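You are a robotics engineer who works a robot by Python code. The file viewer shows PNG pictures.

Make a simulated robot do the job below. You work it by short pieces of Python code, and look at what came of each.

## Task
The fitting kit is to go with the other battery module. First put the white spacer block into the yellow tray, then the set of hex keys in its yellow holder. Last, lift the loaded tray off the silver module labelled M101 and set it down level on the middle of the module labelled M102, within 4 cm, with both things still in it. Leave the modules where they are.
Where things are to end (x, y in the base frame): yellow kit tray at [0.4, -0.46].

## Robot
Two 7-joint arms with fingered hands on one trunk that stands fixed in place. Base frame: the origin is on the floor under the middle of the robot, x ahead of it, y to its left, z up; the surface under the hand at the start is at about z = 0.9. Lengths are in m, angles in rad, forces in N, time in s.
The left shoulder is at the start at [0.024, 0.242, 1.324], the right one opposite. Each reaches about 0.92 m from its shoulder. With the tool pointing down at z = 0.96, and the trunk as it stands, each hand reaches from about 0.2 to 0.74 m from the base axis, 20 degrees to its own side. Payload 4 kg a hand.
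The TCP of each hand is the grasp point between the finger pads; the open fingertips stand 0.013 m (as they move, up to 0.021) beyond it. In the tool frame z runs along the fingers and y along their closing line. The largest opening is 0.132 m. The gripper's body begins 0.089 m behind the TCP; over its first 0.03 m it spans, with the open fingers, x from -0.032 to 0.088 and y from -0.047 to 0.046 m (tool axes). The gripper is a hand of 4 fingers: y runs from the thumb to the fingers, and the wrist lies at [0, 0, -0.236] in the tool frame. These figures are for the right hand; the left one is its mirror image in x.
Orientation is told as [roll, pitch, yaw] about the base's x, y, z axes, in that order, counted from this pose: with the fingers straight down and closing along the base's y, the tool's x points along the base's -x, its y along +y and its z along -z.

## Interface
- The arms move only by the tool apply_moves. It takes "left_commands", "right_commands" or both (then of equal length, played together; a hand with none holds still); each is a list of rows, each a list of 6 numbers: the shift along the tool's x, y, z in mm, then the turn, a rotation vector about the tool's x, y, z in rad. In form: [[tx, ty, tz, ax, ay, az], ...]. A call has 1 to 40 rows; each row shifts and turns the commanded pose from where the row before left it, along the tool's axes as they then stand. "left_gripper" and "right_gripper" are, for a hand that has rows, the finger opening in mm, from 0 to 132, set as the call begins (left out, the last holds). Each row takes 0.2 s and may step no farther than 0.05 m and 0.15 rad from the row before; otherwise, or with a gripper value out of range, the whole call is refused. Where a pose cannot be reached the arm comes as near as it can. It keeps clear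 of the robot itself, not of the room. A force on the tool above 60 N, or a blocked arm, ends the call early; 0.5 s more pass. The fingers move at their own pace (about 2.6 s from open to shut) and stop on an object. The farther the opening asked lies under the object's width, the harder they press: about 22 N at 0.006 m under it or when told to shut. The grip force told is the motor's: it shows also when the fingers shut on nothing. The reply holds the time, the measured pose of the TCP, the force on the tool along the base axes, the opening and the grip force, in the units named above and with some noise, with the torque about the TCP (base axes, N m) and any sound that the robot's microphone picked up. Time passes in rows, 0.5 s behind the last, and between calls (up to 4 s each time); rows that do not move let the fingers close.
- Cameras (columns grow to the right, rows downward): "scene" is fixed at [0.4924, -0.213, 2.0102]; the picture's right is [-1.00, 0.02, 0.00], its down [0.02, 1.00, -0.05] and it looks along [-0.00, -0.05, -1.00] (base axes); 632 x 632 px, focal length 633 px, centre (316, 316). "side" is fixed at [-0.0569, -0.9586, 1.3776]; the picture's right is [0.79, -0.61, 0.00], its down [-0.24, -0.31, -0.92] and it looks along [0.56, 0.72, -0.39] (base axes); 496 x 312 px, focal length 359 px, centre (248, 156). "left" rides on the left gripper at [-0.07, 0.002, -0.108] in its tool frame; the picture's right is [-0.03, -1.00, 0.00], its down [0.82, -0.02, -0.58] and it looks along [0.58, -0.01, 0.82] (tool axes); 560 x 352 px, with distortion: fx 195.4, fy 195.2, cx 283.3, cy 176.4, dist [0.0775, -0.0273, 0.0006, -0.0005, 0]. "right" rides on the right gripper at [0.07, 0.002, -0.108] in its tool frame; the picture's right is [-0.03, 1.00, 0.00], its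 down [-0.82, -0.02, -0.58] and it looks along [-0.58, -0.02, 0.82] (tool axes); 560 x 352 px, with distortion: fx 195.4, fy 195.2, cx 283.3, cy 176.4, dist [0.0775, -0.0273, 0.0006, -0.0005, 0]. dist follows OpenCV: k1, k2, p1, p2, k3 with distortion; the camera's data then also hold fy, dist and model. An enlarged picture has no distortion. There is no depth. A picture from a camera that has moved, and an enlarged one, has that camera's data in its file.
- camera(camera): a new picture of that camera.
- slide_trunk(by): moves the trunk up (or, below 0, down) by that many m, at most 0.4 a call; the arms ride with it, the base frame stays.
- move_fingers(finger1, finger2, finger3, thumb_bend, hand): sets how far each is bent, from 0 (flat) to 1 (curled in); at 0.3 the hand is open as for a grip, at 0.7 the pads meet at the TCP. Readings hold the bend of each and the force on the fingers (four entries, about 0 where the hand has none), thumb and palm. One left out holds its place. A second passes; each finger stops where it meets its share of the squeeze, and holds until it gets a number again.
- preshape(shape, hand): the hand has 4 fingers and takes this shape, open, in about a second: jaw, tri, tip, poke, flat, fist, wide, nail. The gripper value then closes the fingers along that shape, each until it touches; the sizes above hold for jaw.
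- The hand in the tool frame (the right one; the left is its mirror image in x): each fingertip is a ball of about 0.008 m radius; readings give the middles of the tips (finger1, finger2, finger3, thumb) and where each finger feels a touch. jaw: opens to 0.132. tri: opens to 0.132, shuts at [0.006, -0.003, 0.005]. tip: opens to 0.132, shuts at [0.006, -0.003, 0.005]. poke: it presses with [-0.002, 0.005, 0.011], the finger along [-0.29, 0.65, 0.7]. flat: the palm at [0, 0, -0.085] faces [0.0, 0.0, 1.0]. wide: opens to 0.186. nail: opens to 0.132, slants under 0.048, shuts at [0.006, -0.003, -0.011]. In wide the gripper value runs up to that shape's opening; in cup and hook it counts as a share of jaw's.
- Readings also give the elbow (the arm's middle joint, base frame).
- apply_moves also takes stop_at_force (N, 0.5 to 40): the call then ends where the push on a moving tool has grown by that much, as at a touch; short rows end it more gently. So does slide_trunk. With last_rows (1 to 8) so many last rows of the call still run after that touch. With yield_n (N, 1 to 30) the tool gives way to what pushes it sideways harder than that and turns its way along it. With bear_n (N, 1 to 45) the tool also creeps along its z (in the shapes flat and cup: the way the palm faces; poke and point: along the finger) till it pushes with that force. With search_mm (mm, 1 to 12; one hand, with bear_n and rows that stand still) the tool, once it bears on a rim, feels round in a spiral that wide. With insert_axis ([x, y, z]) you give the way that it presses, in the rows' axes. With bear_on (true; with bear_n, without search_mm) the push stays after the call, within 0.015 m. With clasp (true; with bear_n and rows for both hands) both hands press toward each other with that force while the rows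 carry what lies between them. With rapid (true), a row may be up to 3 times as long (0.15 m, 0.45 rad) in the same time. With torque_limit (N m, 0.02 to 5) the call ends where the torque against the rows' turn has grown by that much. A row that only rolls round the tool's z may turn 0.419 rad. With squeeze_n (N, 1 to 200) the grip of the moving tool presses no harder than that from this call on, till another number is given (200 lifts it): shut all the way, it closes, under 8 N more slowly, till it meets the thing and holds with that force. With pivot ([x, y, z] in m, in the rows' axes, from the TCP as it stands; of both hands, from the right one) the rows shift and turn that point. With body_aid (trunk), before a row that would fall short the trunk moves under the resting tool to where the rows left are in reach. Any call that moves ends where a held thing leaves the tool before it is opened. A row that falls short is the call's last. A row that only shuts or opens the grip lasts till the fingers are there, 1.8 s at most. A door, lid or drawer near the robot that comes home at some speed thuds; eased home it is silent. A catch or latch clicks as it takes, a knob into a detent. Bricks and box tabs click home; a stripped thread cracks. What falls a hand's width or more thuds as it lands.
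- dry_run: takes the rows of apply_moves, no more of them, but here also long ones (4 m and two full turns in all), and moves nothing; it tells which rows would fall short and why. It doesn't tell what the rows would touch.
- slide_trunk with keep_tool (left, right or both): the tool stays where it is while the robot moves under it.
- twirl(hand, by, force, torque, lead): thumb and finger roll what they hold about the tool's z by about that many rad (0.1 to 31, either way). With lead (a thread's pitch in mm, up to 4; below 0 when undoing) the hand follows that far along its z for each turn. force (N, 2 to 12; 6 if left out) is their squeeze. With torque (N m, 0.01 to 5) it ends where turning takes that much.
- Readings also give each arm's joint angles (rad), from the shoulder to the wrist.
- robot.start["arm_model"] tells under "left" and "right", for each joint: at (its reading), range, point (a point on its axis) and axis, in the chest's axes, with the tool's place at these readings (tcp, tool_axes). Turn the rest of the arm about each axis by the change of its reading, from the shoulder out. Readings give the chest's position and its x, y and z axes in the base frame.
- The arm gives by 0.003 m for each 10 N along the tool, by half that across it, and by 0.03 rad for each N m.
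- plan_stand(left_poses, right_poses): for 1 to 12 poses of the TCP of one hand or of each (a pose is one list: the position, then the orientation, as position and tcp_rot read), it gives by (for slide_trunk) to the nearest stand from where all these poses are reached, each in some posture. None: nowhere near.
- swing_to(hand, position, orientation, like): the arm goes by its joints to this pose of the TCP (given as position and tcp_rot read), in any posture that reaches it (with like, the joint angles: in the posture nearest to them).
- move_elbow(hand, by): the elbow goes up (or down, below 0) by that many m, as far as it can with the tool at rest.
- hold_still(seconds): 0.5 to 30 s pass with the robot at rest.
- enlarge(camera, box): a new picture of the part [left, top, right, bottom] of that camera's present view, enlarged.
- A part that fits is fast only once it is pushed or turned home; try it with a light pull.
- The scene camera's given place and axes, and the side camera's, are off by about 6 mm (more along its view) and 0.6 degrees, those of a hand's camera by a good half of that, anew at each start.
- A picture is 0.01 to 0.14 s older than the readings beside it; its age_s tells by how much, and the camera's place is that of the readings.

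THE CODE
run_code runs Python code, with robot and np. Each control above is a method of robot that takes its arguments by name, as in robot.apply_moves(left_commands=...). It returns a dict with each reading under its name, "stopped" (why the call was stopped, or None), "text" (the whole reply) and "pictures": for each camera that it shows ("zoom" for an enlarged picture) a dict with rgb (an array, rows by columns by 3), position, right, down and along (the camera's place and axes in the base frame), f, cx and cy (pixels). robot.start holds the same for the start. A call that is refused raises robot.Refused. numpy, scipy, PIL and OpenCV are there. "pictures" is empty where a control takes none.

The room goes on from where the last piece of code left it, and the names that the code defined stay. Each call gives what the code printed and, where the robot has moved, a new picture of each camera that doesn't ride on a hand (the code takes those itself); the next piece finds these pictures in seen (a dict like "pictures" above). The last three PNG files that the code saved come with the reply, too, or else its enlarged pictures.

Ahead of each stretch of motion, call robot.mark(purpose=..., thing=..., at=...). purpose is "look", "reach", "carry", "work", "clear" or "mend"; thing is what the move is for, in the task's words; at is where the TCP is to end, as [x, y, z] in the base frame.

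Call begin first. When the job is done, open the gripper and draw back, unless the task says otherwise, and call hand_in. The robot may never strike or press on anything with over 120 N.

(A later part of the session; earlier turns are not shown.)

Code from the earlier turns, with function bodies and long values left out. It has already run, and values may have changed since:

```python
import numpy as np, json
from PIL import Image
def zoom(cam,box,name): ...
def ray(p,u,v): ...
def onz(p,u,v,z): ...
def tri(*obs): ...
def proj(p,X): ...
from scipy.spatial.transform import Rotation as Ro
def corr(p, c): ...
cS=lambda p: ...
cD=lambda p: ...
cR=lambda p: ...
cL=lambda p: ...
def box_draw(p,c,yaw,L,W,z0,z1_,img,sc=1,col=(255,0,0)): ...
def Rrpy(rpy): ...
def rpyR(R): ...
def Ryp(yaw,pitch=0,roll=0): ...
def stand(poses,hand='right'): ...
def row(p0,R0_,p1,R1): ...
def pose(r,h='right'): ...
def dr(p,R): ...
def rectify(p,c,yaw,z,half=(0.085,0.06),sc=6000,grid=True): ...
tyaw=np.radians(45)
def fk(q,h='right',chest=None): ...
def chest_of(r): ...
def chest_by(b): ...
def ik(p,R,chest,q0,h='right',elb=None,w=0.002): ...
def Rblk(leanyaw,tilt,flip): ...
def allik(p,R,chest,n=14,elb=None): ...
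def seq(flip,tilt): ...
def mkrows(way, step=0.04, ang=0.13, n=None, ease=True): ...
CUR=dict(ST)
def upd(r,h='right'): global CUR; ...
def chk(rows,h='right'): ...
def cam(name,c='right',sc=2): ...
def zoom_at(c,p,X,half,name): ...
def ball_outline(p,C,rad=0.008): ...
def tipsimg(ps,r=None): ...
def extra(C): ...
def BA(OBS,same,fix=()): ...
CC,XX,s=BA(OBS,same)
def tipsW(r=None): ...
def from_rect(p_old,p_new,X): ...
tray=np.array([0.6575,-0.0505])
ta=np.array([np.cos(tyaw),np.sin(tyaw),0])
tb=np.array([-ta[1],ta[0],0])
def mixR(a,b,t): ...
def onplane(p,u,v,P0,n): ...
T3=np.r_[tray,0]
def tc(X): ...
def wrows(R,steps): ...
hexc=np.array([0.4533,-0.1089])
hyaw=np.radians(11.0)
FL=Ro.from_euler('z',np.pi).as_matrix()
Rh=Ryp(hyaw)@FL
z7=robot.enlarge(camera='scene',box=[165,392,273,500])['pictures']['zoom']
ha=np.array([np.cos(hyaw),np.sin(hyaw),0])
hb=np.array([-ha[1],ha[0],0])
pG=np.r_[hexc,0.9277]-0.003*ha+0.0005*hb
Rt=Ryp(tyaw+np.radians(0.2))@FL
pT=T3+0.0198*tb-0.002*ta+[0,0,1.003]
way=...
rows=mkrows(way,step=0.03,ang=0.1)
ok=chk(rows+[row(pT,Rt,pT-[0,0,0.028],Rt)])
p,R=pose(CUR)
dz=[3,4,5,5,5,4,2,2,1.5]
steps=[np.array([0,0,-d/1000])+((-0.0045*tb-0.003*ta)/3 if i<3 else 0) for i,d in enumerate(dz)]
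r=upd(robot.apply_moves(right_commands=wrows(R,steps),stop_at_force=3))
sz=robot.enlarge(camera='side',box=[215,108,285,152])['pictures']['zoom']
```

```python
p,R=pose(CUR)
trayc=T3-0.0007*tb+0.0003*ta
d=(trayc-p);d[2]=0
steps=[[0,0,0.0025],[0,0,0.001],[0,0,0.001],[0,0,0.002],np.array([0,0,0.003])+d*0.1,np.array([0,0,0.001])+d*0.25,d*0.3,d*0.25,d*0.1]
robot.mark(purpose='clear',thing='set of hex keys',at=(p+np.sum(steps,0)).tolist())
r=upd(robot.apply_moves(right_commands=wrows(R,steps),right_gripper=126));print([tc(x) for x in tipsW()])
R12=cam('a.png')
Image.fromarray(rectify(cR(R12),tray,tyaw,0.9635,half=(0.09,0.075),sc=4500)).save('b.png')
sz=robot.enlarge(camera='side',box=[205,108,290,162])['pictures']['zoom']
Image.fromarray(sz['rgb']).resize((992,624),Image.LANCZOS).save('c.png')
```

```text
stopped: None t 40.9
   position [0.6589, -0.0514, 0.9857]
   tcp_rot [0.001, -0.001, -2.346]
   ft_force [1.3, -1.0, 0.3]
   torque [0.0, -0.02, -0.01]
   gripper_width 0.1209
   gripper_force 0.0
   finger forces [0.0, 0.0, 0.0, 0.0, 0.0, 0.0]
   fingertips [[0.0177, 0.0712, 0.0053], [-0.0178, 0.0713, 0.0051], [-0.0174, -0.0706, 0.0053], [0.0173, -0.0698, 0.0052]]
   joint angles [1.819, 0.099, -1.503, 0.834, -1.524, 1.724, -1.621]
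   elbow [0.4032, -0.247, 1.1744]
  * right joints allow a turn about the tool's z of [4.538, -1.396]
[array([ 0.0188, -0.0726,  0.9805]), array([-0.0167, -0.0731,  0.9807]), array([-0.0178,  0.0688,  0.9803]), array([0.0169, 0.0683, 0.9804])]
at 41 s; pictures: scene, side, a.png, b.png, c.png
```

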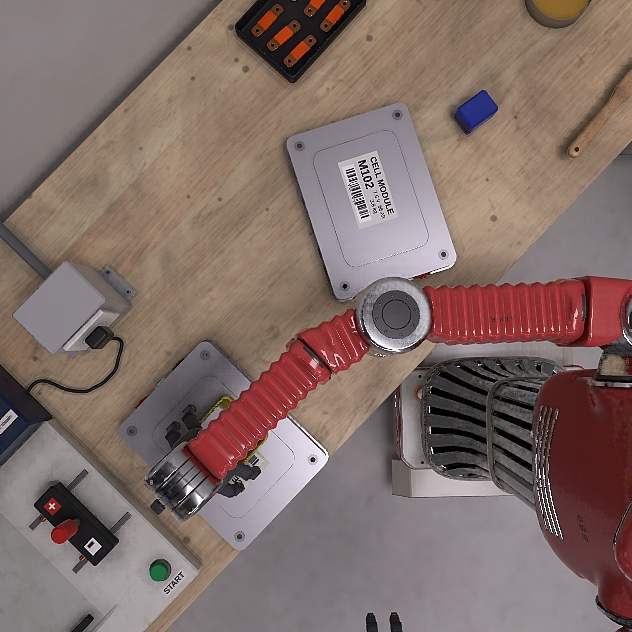

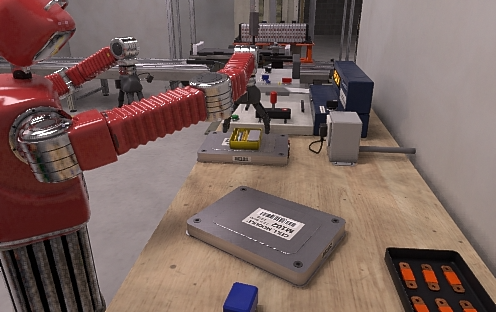

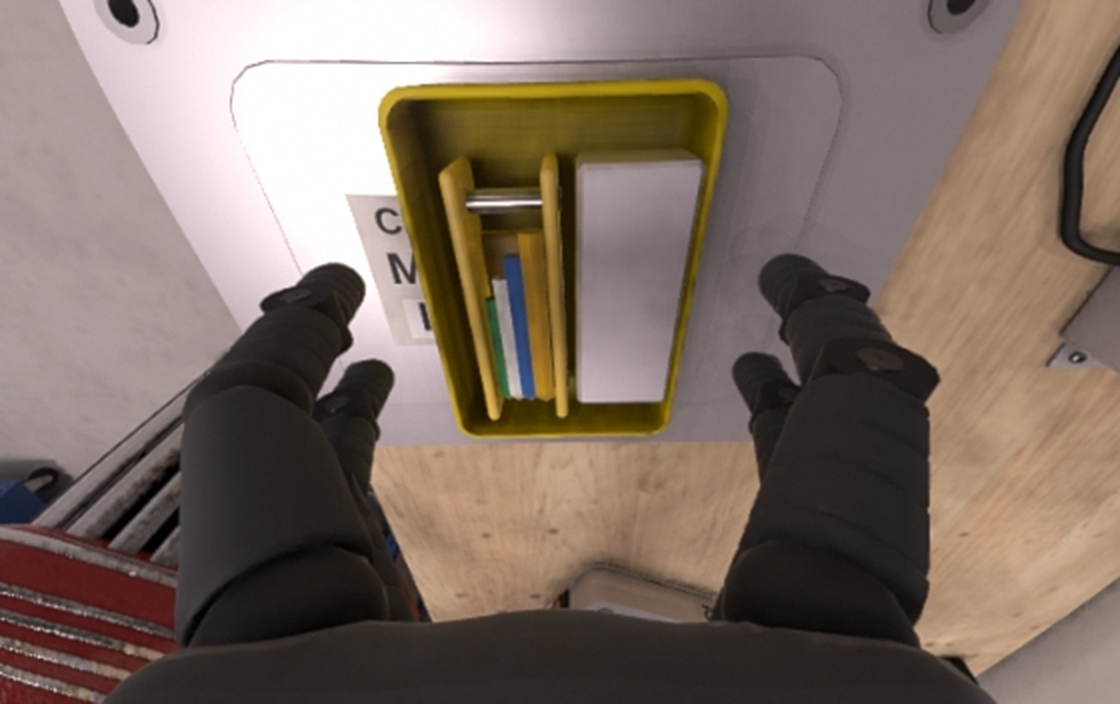

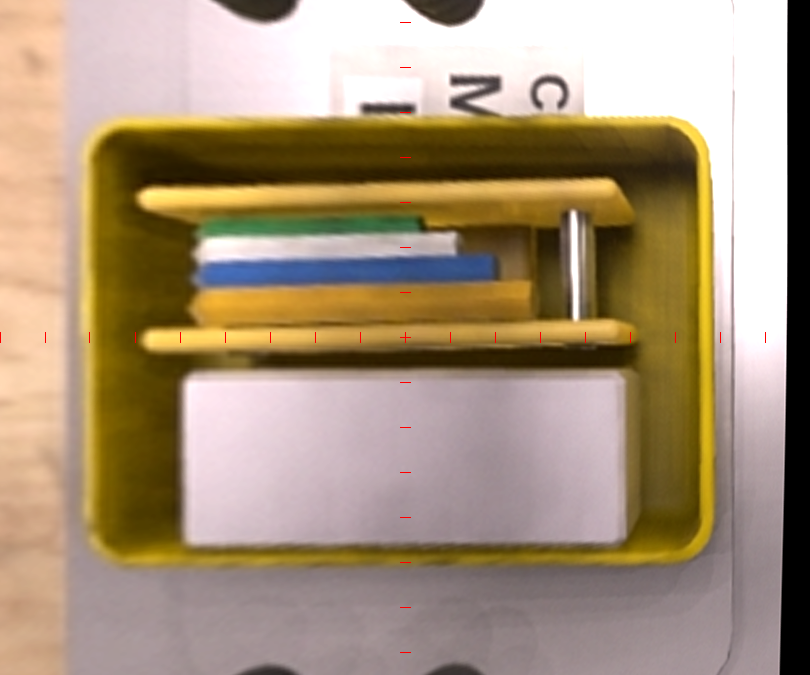

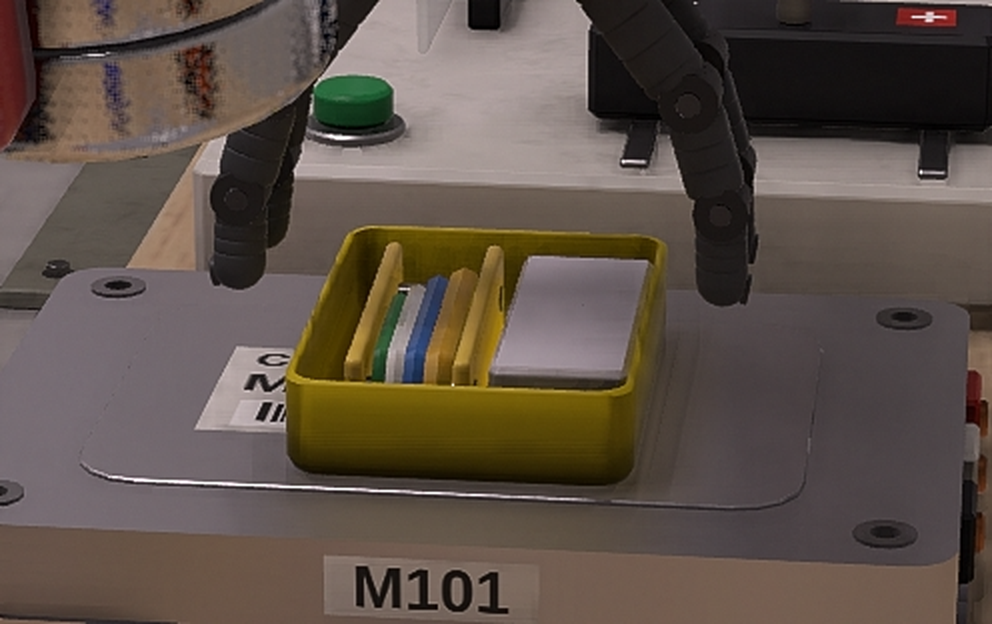

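```python
p,R=pose(CUR)
pG=T3-0.003*ta-0.0008*tb+[0,0,0.9555]
m102=np.mean([XX[n] for n in ['A','B','C','Dd']],0);print(m102)
myaw=np.radians(17)
Rm=Ryp(myaw)@FL
ma=np.array([np.cos(myaw),np.sin(myaw),0])
pM=np.array([0.3970,-0.4582,0.9555])-0.002*ma
def carryway(p,R):
    return [(p,R),(p+[0,0,0.02],R),(p+[-0.02,-0.03,0.045],mixR(R,Rm,0.08)),((p+pM)/2+[0,0,0.055],mixR(R,Rm,0.5)),(pM+[0.02,0.03,0.04],mixR(R,Rm,0.95)),(pM+[0,0,0.014],Rm)]
rows=mkrows([(p,R),(pG,Rt)],step=0.012)
crows=mkrows(carryway(pG,Rt),step=0.028,ang=0.1);print(len(rows),len(crows))
ok=chk(rows+crows+[row(pM+[0,0,0.014],Rm,pM,Rm),row(pM,Rm,pM+[0,0,0.12],Rm)])
robot.mark(purpose='reach',thing='yellow kit tray',at=pG.tolist())
r=robot.apply_moves(right_commands=rows);CUR.update(r);print(r['stopped'],r['right_ft_force'],r['right_finger forces'],[tc(x) for x in tipsW()])
if r['stopped'] is None and abs(tipsW()[:,2].mean()-0.950)<0.003:
    r=upd(robot.apply_moves(right_commands=[[0]*6]*4,right_gripper=90,squeeze_n=16));print([tc(x) for x in tipsW()])
R13=cam('a.png')
sz=robot.enlarge(camera='side',box=[205,108,290,162])['pictures']['zoom']
Image.fromarray(sz['rgb']).resize((992,624),Image.LANCZOS).save('c.png')
```

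```text
[ 0.396  -0.4574  0.9354]
4 20
dry: every row is in reach
right fingertips at the last pose, as now bent (base frame): [[0.432, -0.521, 1.071], [0.397, -0.531, 1.071], [0.356, -0.395, 1.071], [0.39, -0.385, 1.071]]
None [-0.5, 1.0, 0.3] [0.1, 0.1, 0.0, 0.1, 0.0, 0.0] [array([ 0.0156, -0.0717,  0.9518]), array([-0.0199, -0.0717,  0.9522]), array([-0.0194,  0.0702,  0.9516]), array([0.0166, 0.0706, 0.9517])]
stopped: None t 43.9
   position [0.6559, -0.0522, 0.9573]
   tcp_rot [0.001, -0.004, -2.357]
   ft_force [2.2, 0.2, -0.2]
   torque [0.04, -0.02, 0.0]
   gripper_width 0.0956
   gripper_force 16.2
   finger forces [13.0, 13.4, 14.0, 0.0, 11.7, 0.0]
   fingertips [[0.0173, 0.0539, 0.0056], [-0.0179, 0.0538, 0.006], [-0.0177, -0.0562, 0.0068], [0.0179, -0.0562, 0.0055]]
   joint angles [1.775, 0.127, -1.517, 0.897, -1.539, 1.681, -1.583]
   elbow [0.4008, -0.2583, 1.1587]
  * left_mean force [-0.02, -0.04, 0.15]
  * right_mean force [0.43, -0.26, -0.22]
  * right_touch [[0.0178, 0.0492, 0.0057], [-0.018, 0.0488, 0.0064], [-0.0179, -0.0513, 0.0061], [0.0176, -0.0507, 0.0027]]
  * right joints allow a turn about the tool's z of [4.538, -1.396]
[array([ 0.0149, -0.054 ,  0.9517]), array([-0.0203, -0.0539,  0.9514]), array([-0.02  ,  0.0561,  0.9505]), array([0.0156, 0.0561, 0.9517])]
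at 44 s; pictures: scene, side, a.png, c.png
```

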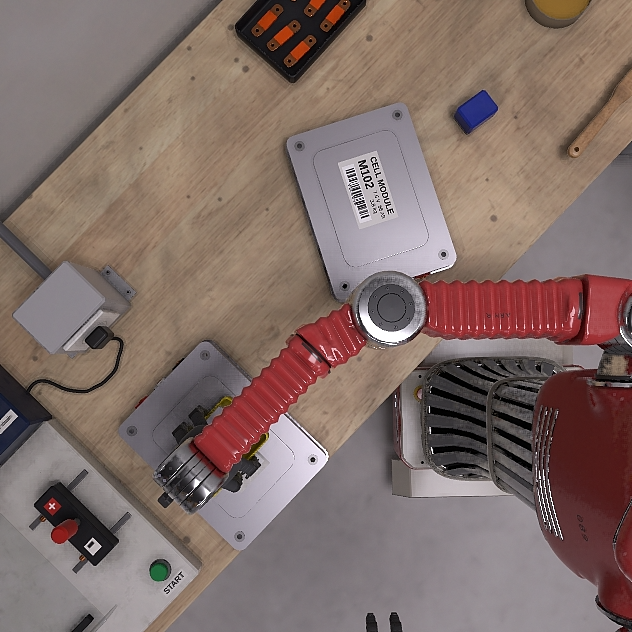

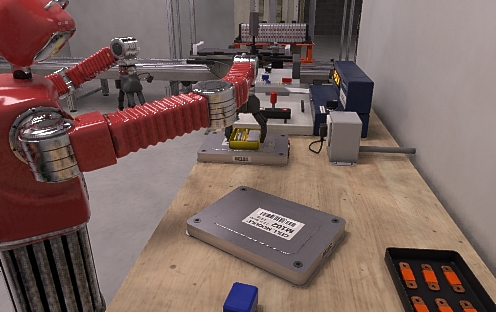

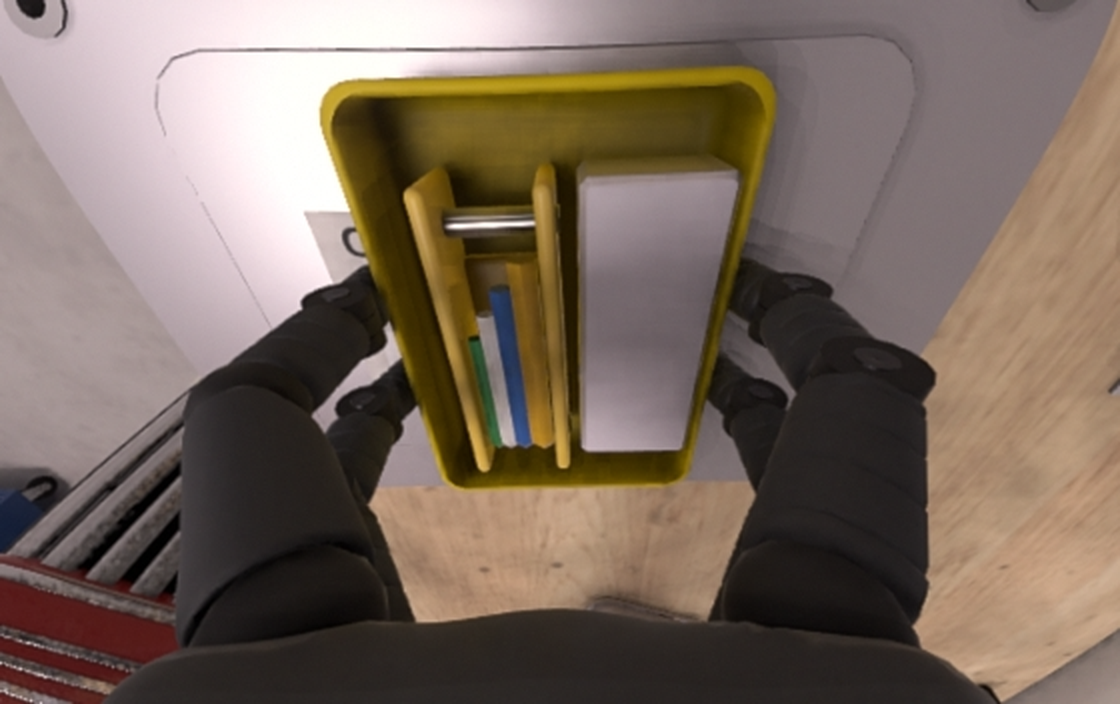

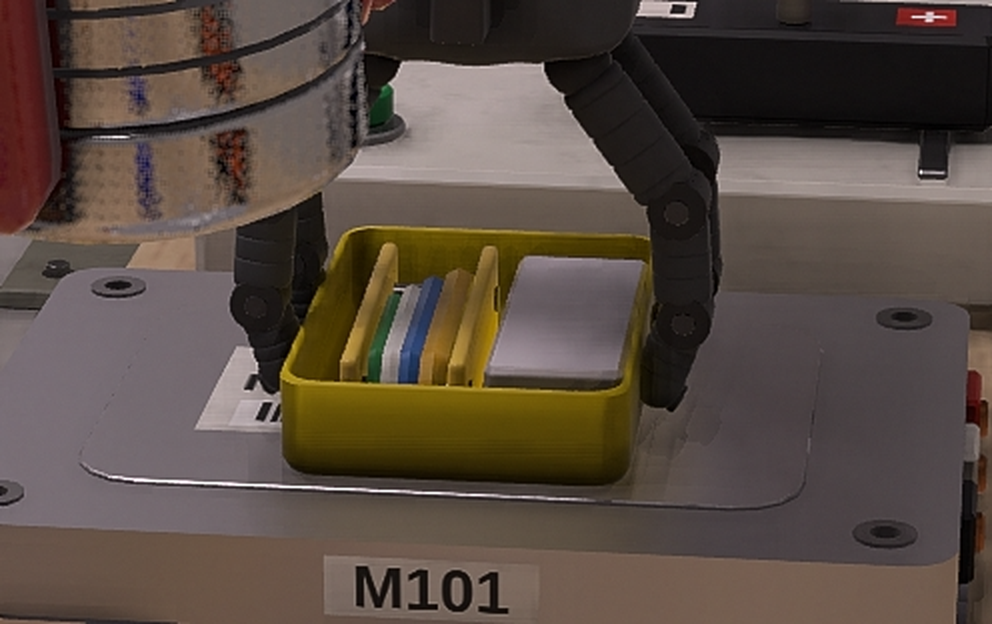

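```python
p,R=pose(CUR)
pM=np.array([0.3970,-0.4582,p[2]])-0.002*ma
Rm=Ro.from_euler('z',myaw-tyaw).as_matrix()@R
crows=mkrows(carryway(p,R),step=0.028,ang=0.1)
if chk(crows):
    robot.mark(purpose='carry',thing='yellow kit tray',at=pM.tolist())
    r=upd(robot.apply_moves(right_commands=crows));print(tipsW())
    R14=cam('a.png')
    Image.fromarray(rectify(cR(R14),m102,myaw,0.935,half=(0.13,0.17),sc=2200)).save('b.png')
    sz=robot.enlarge(camera='side',box=[175,160,365,290])['pictures']['zoom']
    Image.fromarray(sz['rgb']).resize((992,624),Image.LANCZOS).save('c.png')
```

```text
dry: every row is in reach
right fingertips at the last pose, as now bent (base frame): [[0.428, -0.506, 0.961], [0.394, -0.517, 0.961], [0.362, -0.412, 0.962], [0.396, -0.401, 0.962]]
stopped: None t 48.3
   position [0.3953, -0.4602, 0.9676]
   tcp_rot [-0.002, -0.006, -2.844]
   ft_force [-0.3, 0.6, -2.2]
   torque [-0.03, -0.04, -0.01]
   gripper_width 0.0955
   gripper_force 16.5
   finger forces [12.1, 12.7, 14.2, 0.0, 10.9, 0.1]
   fingertips [[0.0173, 0.0539, 0.0056], [-0.0179, 0.0538, 0.006], [-0.0177, -0.0562, 0.0068], [0.0179, -0.0562, 0.0055]]
   joint angles [1.763, 1.494, -1.405, 2.009, -1.457, 1.796, -1.342]
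   elbow [0.1055, -0.5916, 1.1318]
  * right_touch [[0.0177, 0.049, 0.0056], [-0.0185, 0.0497, 0.0062], [-0.0173, -0.0513, 0.0063], [0.0186, -0.0512, 0.0051]]
  * right joints allow a turn about the tool's z of [4.189, -1.571]
[[ 0.4276 -0.5067  0.9618]
 [ 0.3939 -0.5169  0.9616]
 [ 0.3619 -0.4117  0.961 ]
 [ 0.3959 -0.4012  0.9621]]
at 48 s; pictures: scene, side, a.png, b.png, c.png
```

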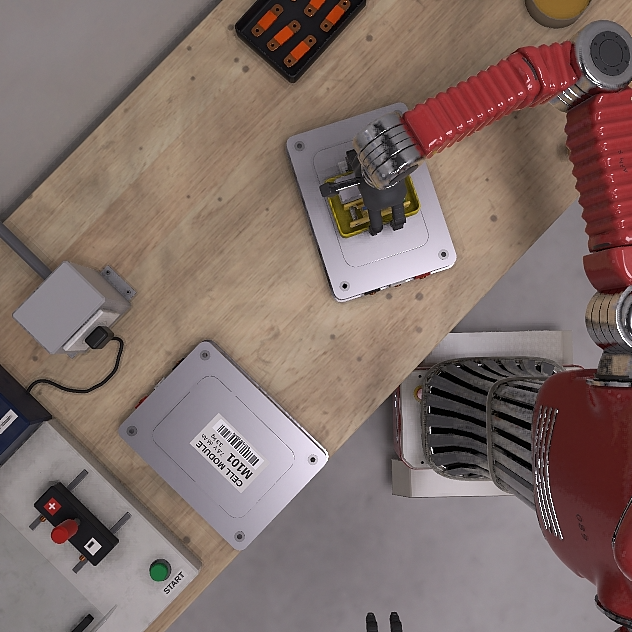

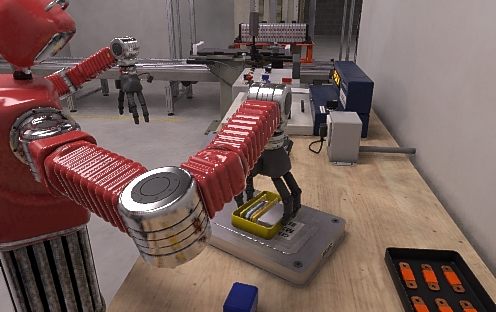

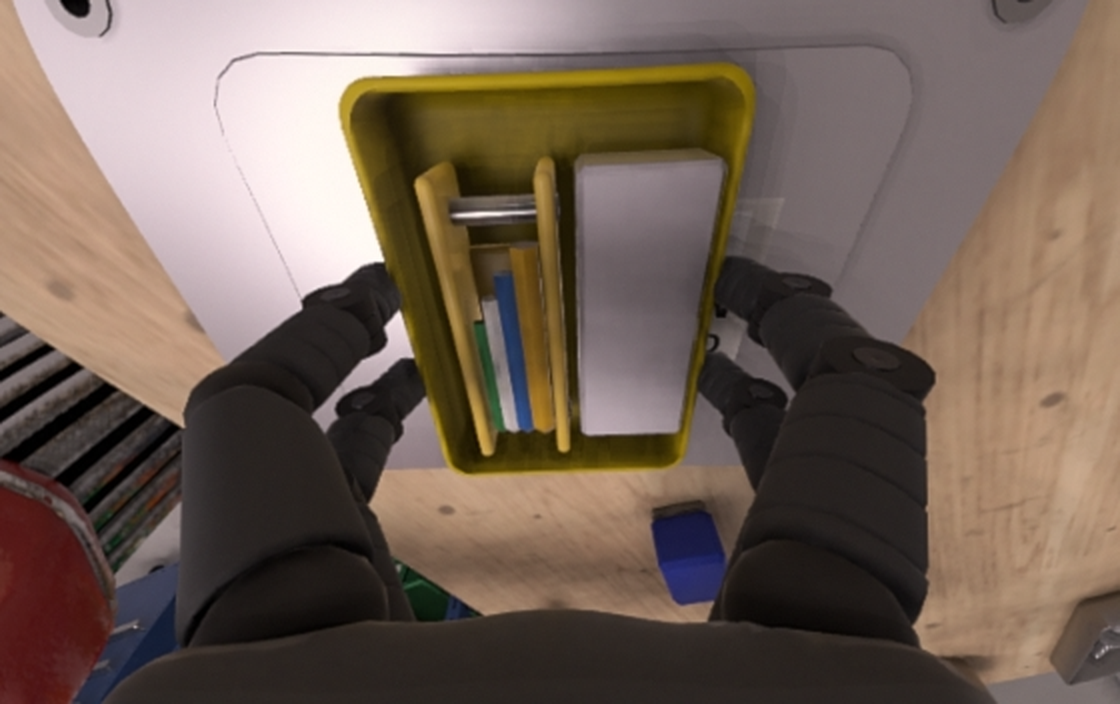

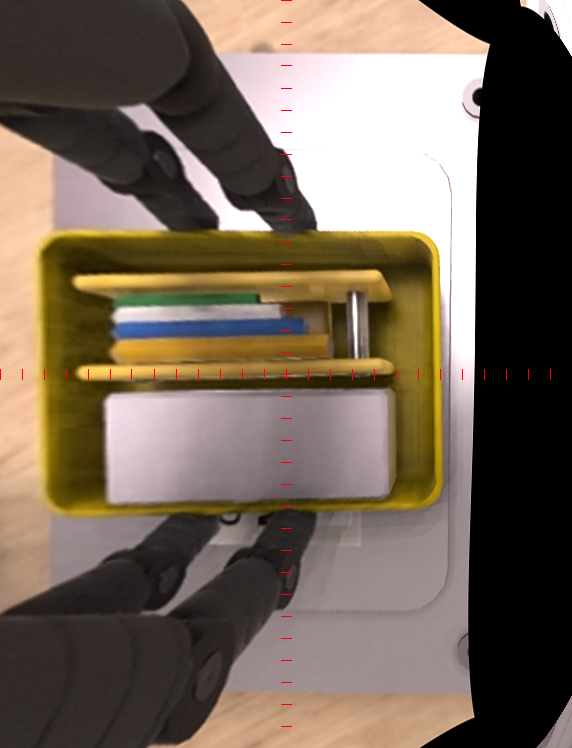

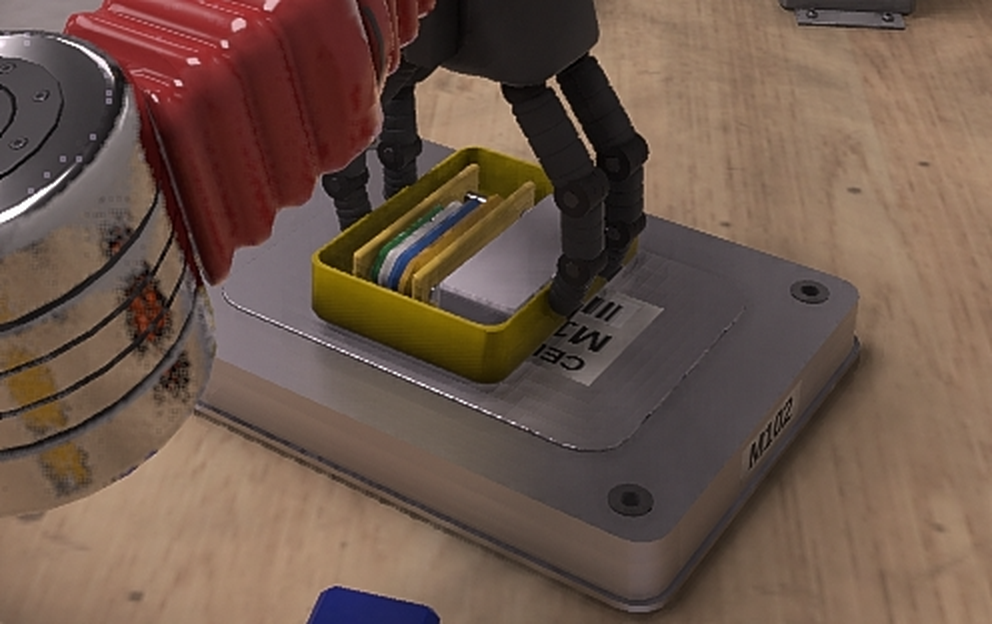

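```python
Image.fromarray(np.hstack([rectify(cR(R14),m102,myaw,0.9635,half=(0.085,0.065),sc=4000),rectify(cR(R13),tray,tyaw,0.9635,half=(0.085,0.065),sc=4000)])).save('a.png')
sz=robot.enlarge(camera='side',box=[222,190,302,242])['pictures']['zoom']
Image.fromarray(sz['rgb']).resize((992,624),Image.LANCZOS).save('c.png')
```

```text
at 48 s; pictures: a.png, c.png
```

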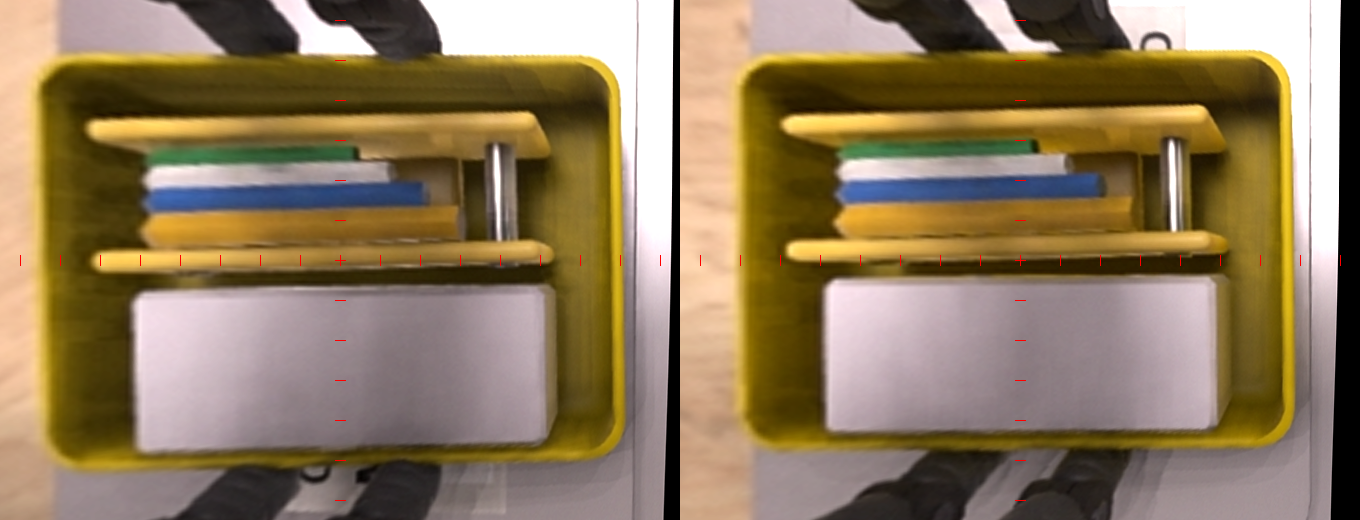

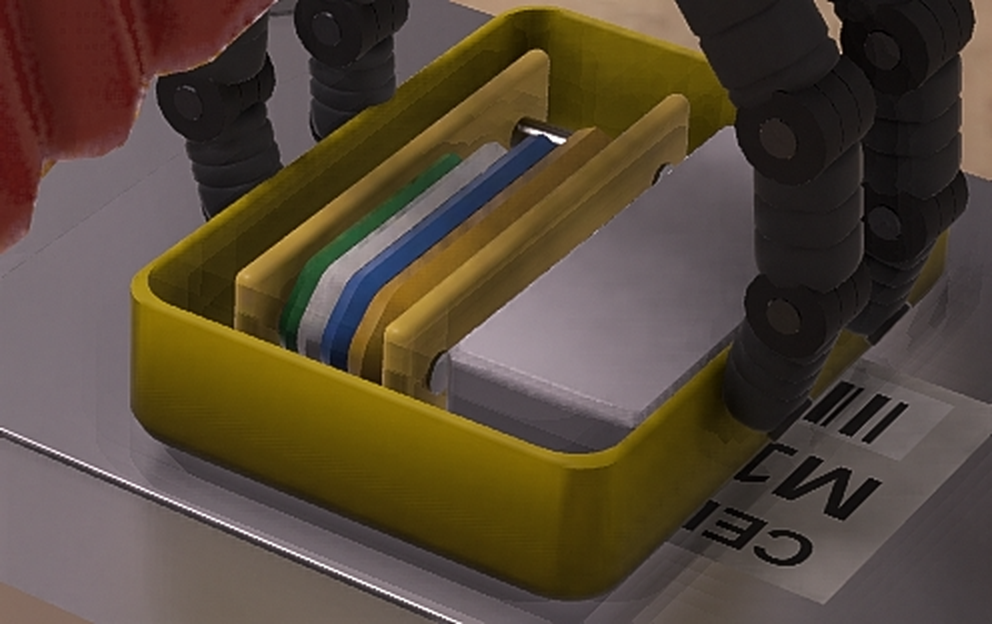

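```python
p,R=pose(CUR)
steps=[[0.0005,0.0007,-0.002],[0.0005,0.0007,-0.0015]]+[[0,0,-0.001]]*6
robot.mark(purpose='carry',thing='yellow kit tray',at=(p+[0.001,0.0014,-0.006]).tolist())
r=upd(robot.apply_moves(right_commands=wrows(R,steps),stop_at_force=4.5));print(tipsW())
R15=cam('b.png')
Image.fromarray(rectify(cR(R15),m102,myaw,0.9635,half=(0.085,0.065),sc=4000)).save('a.png')
sz=robot.enlarge(camera='side',box=[222,190,302,242])['pictures']['zoom']
Image.fromarray(sz['rgb']).resize((992,624),Image.LANCZOS).save('c.png')
```

```text
stopped: stopped in row 5 (right hand): the force on the tool changed by as much as was asked; the commanded pose now lies on the row's line, as far along as the tool got t 49.8
   position [0.3951, -0.4582, 0.9644]
   tcp_rot [0.007, 0.005, -2.847]
   ft_force [0.7, 0.6, 0.1]
   torque [-0.07, -0.14, -0.02]
   gripper_width 0.0954
   gripper_force 16.1
   finger forces [12.8, 13.1, 14.6, 0.1, 11.2, 0.0]
   fingertips [[0.0173, 0.0539, 0.0056], [-0.0179, 0.0538, 0.006], [-0.0177, -0.0562, 0.0068], [0.0179, -0.0562, 0.0055]]
   joint angles [1.756, 1.497, -1.405, 2.019, -1.468, 1.78, -1.333]
   elbow [0.1037, -0.5931, 1.1308]
  * right_touch [[0.0177, 0.0486, 0.0058], [-0.0178, 0.0494, 0.0064], [-0.0179, -0.0506, 0.0057], [0.0179, -0.0505, 0.0042]]
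  * right joints allow a turn about the tool's z of [4.189, -1.571]
  * stopped in row 5 (right hand) the force on the tool changed by as much as was asked; the commanded pose now lies on the row's line, as far along as the tool got
[[ 0.4273 -0.5048  0.9593]
 [ 0.3936 -0.5149  0.9587]
 [ 0.3619 -0.4096  0.9571]
 [ 0.396  -0.3993  0.9586]]
at 50 s; pictures: scene, side, b.png, a.png, c.png
```

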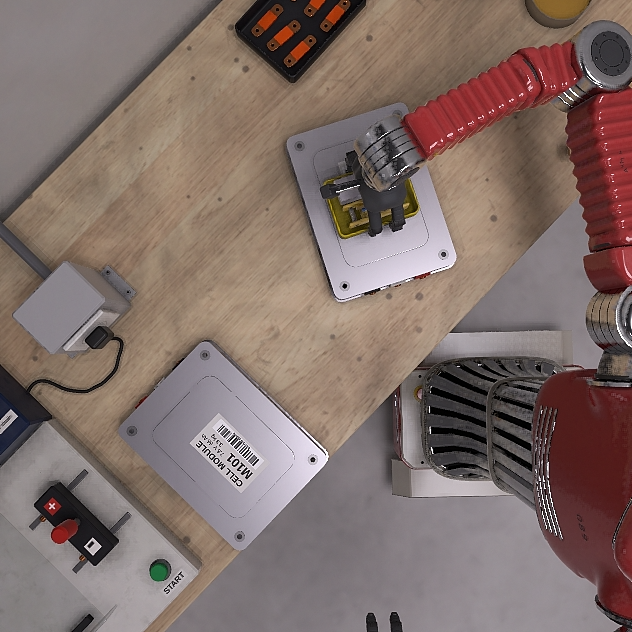

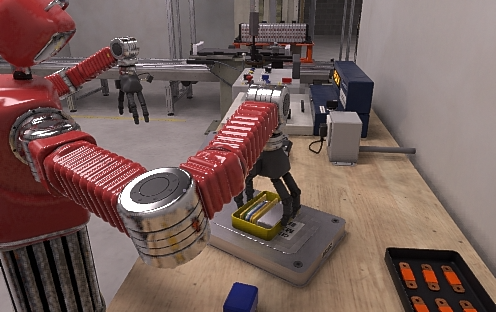

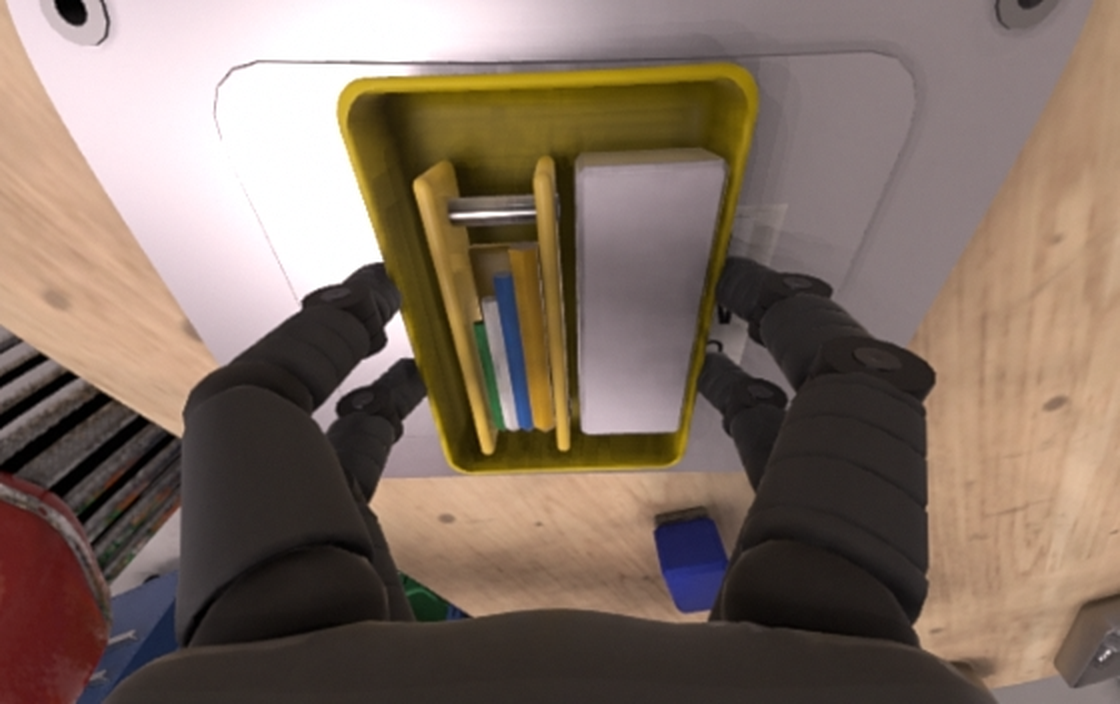

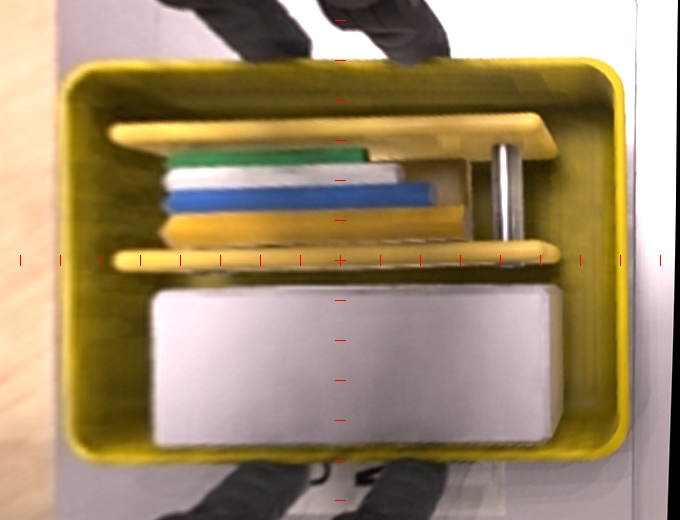

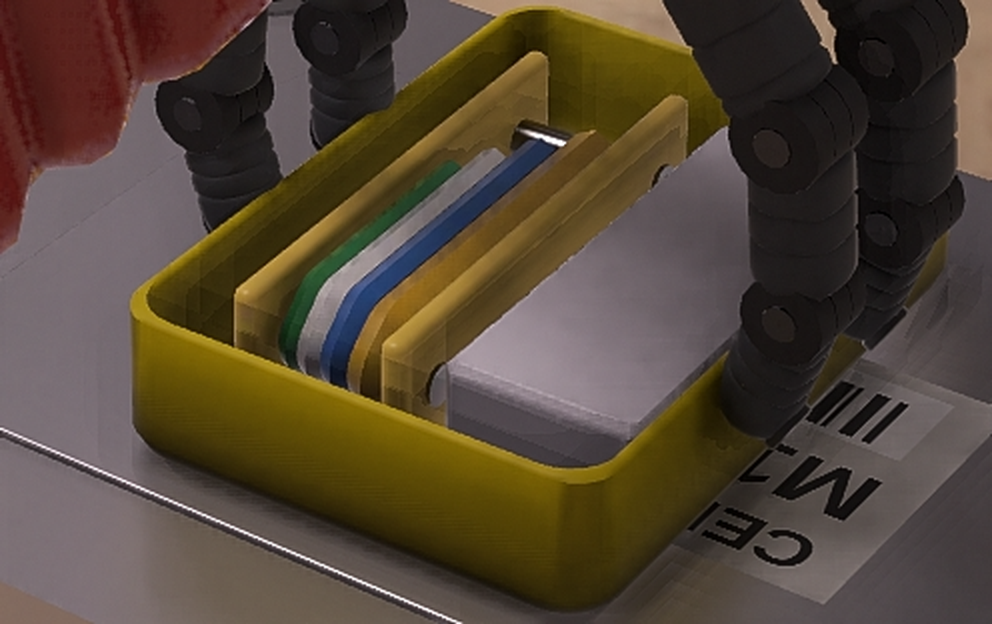

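```python
p,R=pose(CUR)
pU=p+[0.0,0.03,0.15]
robot.mark(purpose='clear',thing='yellow kit tray',at=pU.tolist())
r=upd(robot.apply_moves(right_commands=[[0]*6],right_gripper=132))
if max(r['right_finger forces'])<1 and r['right_gripper_width']>0.112:
    p,R=pose(CUR)
    rows=mkrows([(p,R),(p+[0,0,0.04],R),(pU,R)],step=0.035)
    if chk(rows): r=upd(robot.apply_moves(right_commands=rows))
R16=cam('b.png')
Image.fromarray(rectify(cR(R16),m102,myaw,0.9635,half=(0.13,0.16),sc=2200)).save('a.png')
sz=robot.enlarge(camera='side',box=[175,160,365,290])['pictures']['zoom']
Image.fromarray(sz['rgb']).resize((992,624),Image.LANCZOS).save('c.png')
```

```text
stopped: None t 51.4
   position [0.3951, -0.4587, 0.964]
   tcp_rot [-0.005, -0.001, -2.847]
   ft_force [0.0, 0.7, 0.1]
   torque [-0.02, -0.03, 0.02]
   gripper_width 0.1319
   gripper_force 0.1
   finger forces [0.0, 0.1, 0.0, 0.0, 0.0, 0.0]
   fingertips [[0.018, 0.074, 0.0051], [-0.018, 0.0741, 0.0049], [-0.0182, -0.0737, 0.0048], [0.0191, -0.0742, 0.0049]]
   joint angles [1.752, 1.496, -1.405, 2.011, -1.459, 1.782, -1.339]
   elbow [0.1049, -0.5921, 1.1292]
  * left_mean force [-0.02, 0.29, 0.09]
  * right_mean force [0.17, -0.19, 0.33]
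  * right joints allow a turn about the tool's z of [4.189, -1.571]
dry: every row is in reach
right fingertips at the last pose, as now bent (base frame): [[0.435, -0.493, 1.109], [0.401, -0.504, 1.109], [0.357, -0.362, 1.11], [0.392, -0.352, 1.11]]
stopped: None t 53.4
   position [0.396, -0.4284, 1.1157]
   tcp_rot [-0.005, -0.001, -2.847]
   ft_force [-0.1, -0.2, 1.1]
   torque [0.0, 0.0, 0.02]
   gripper_width 0.132
   gripper_force 0.0
   finger forces [0.0, 0.0, 0.1, 0.1, 0.0, 0.0]
   fingertips [[0.018, 0.074, 0.0051], [-0.018, 0.0741, 0.0049], [-0.0182, -0.0737, 0.0048], [0.0191, -0.0742, 0.0049]]
   joint angles [2.436, 1.297, -1.773, 1.861, -1.203, 2.012, -1.239]
   elbow [0.1426, -0.5743, 1.2057]
  * right joints allow a turn about the tool's z of [4.189, -1.745]
at 53 s; pictures: scene, side, b.png, a.png, c.png
```

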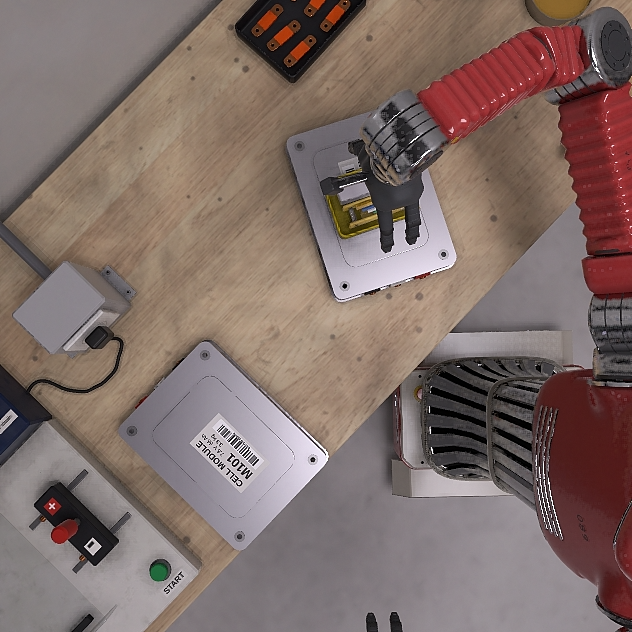

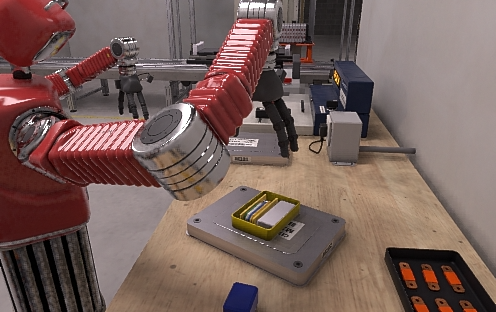

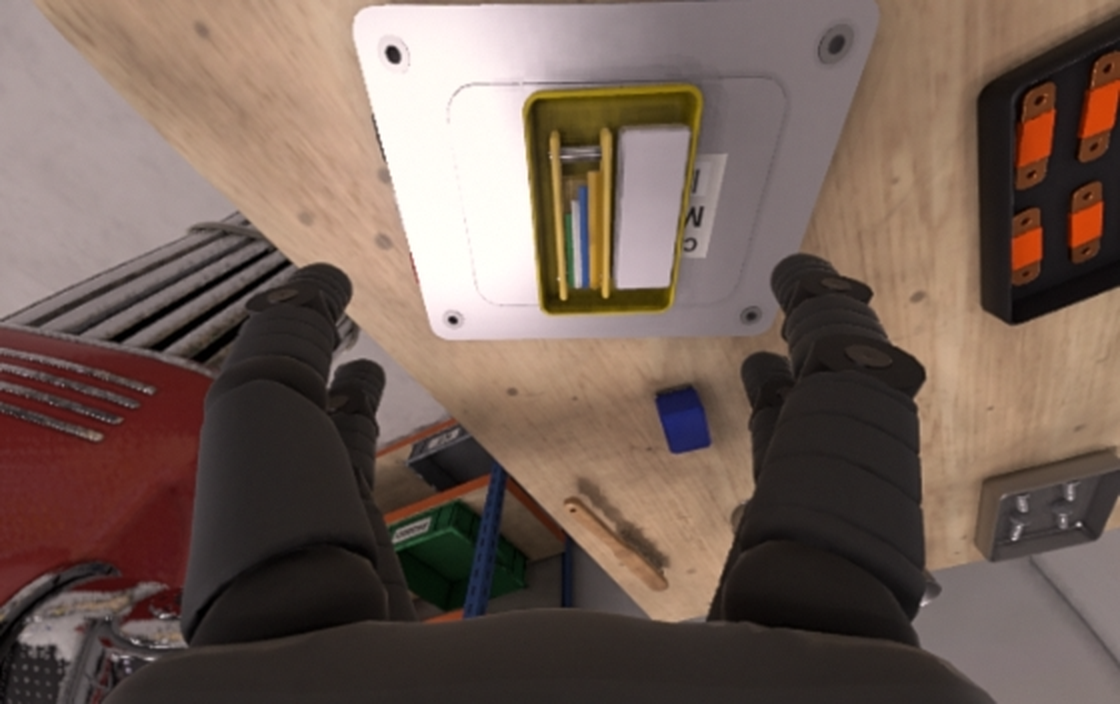

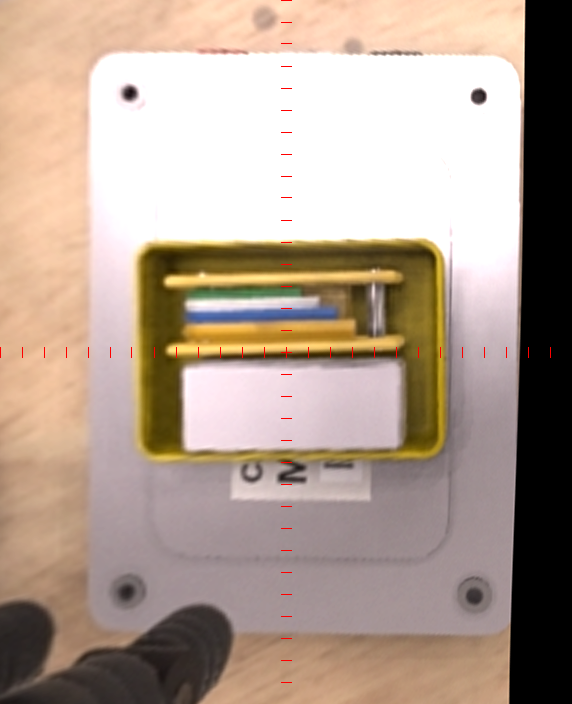

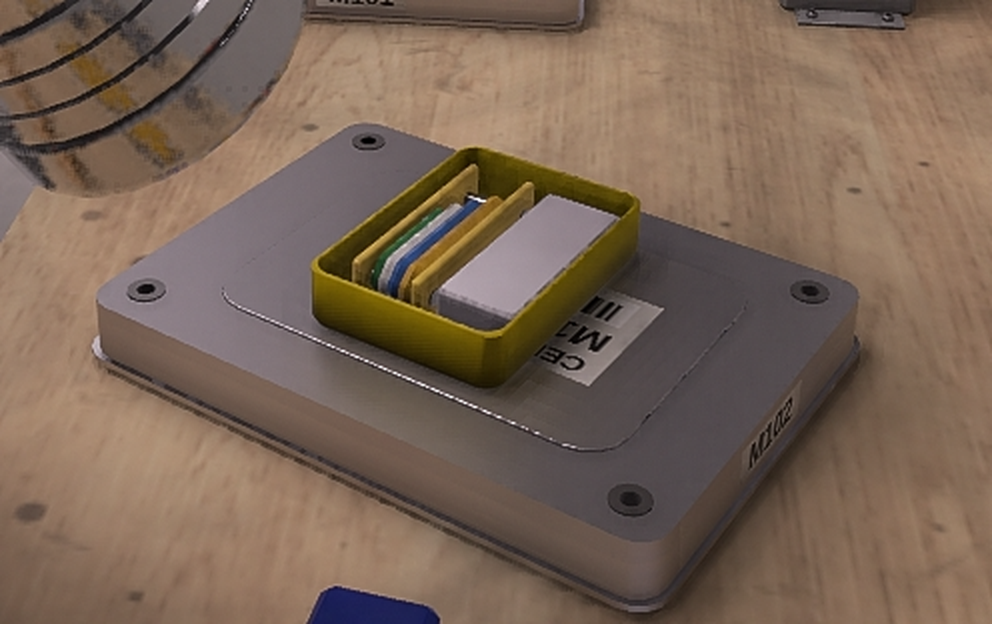

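Request:
hand_in()

```text
Handed in.
```

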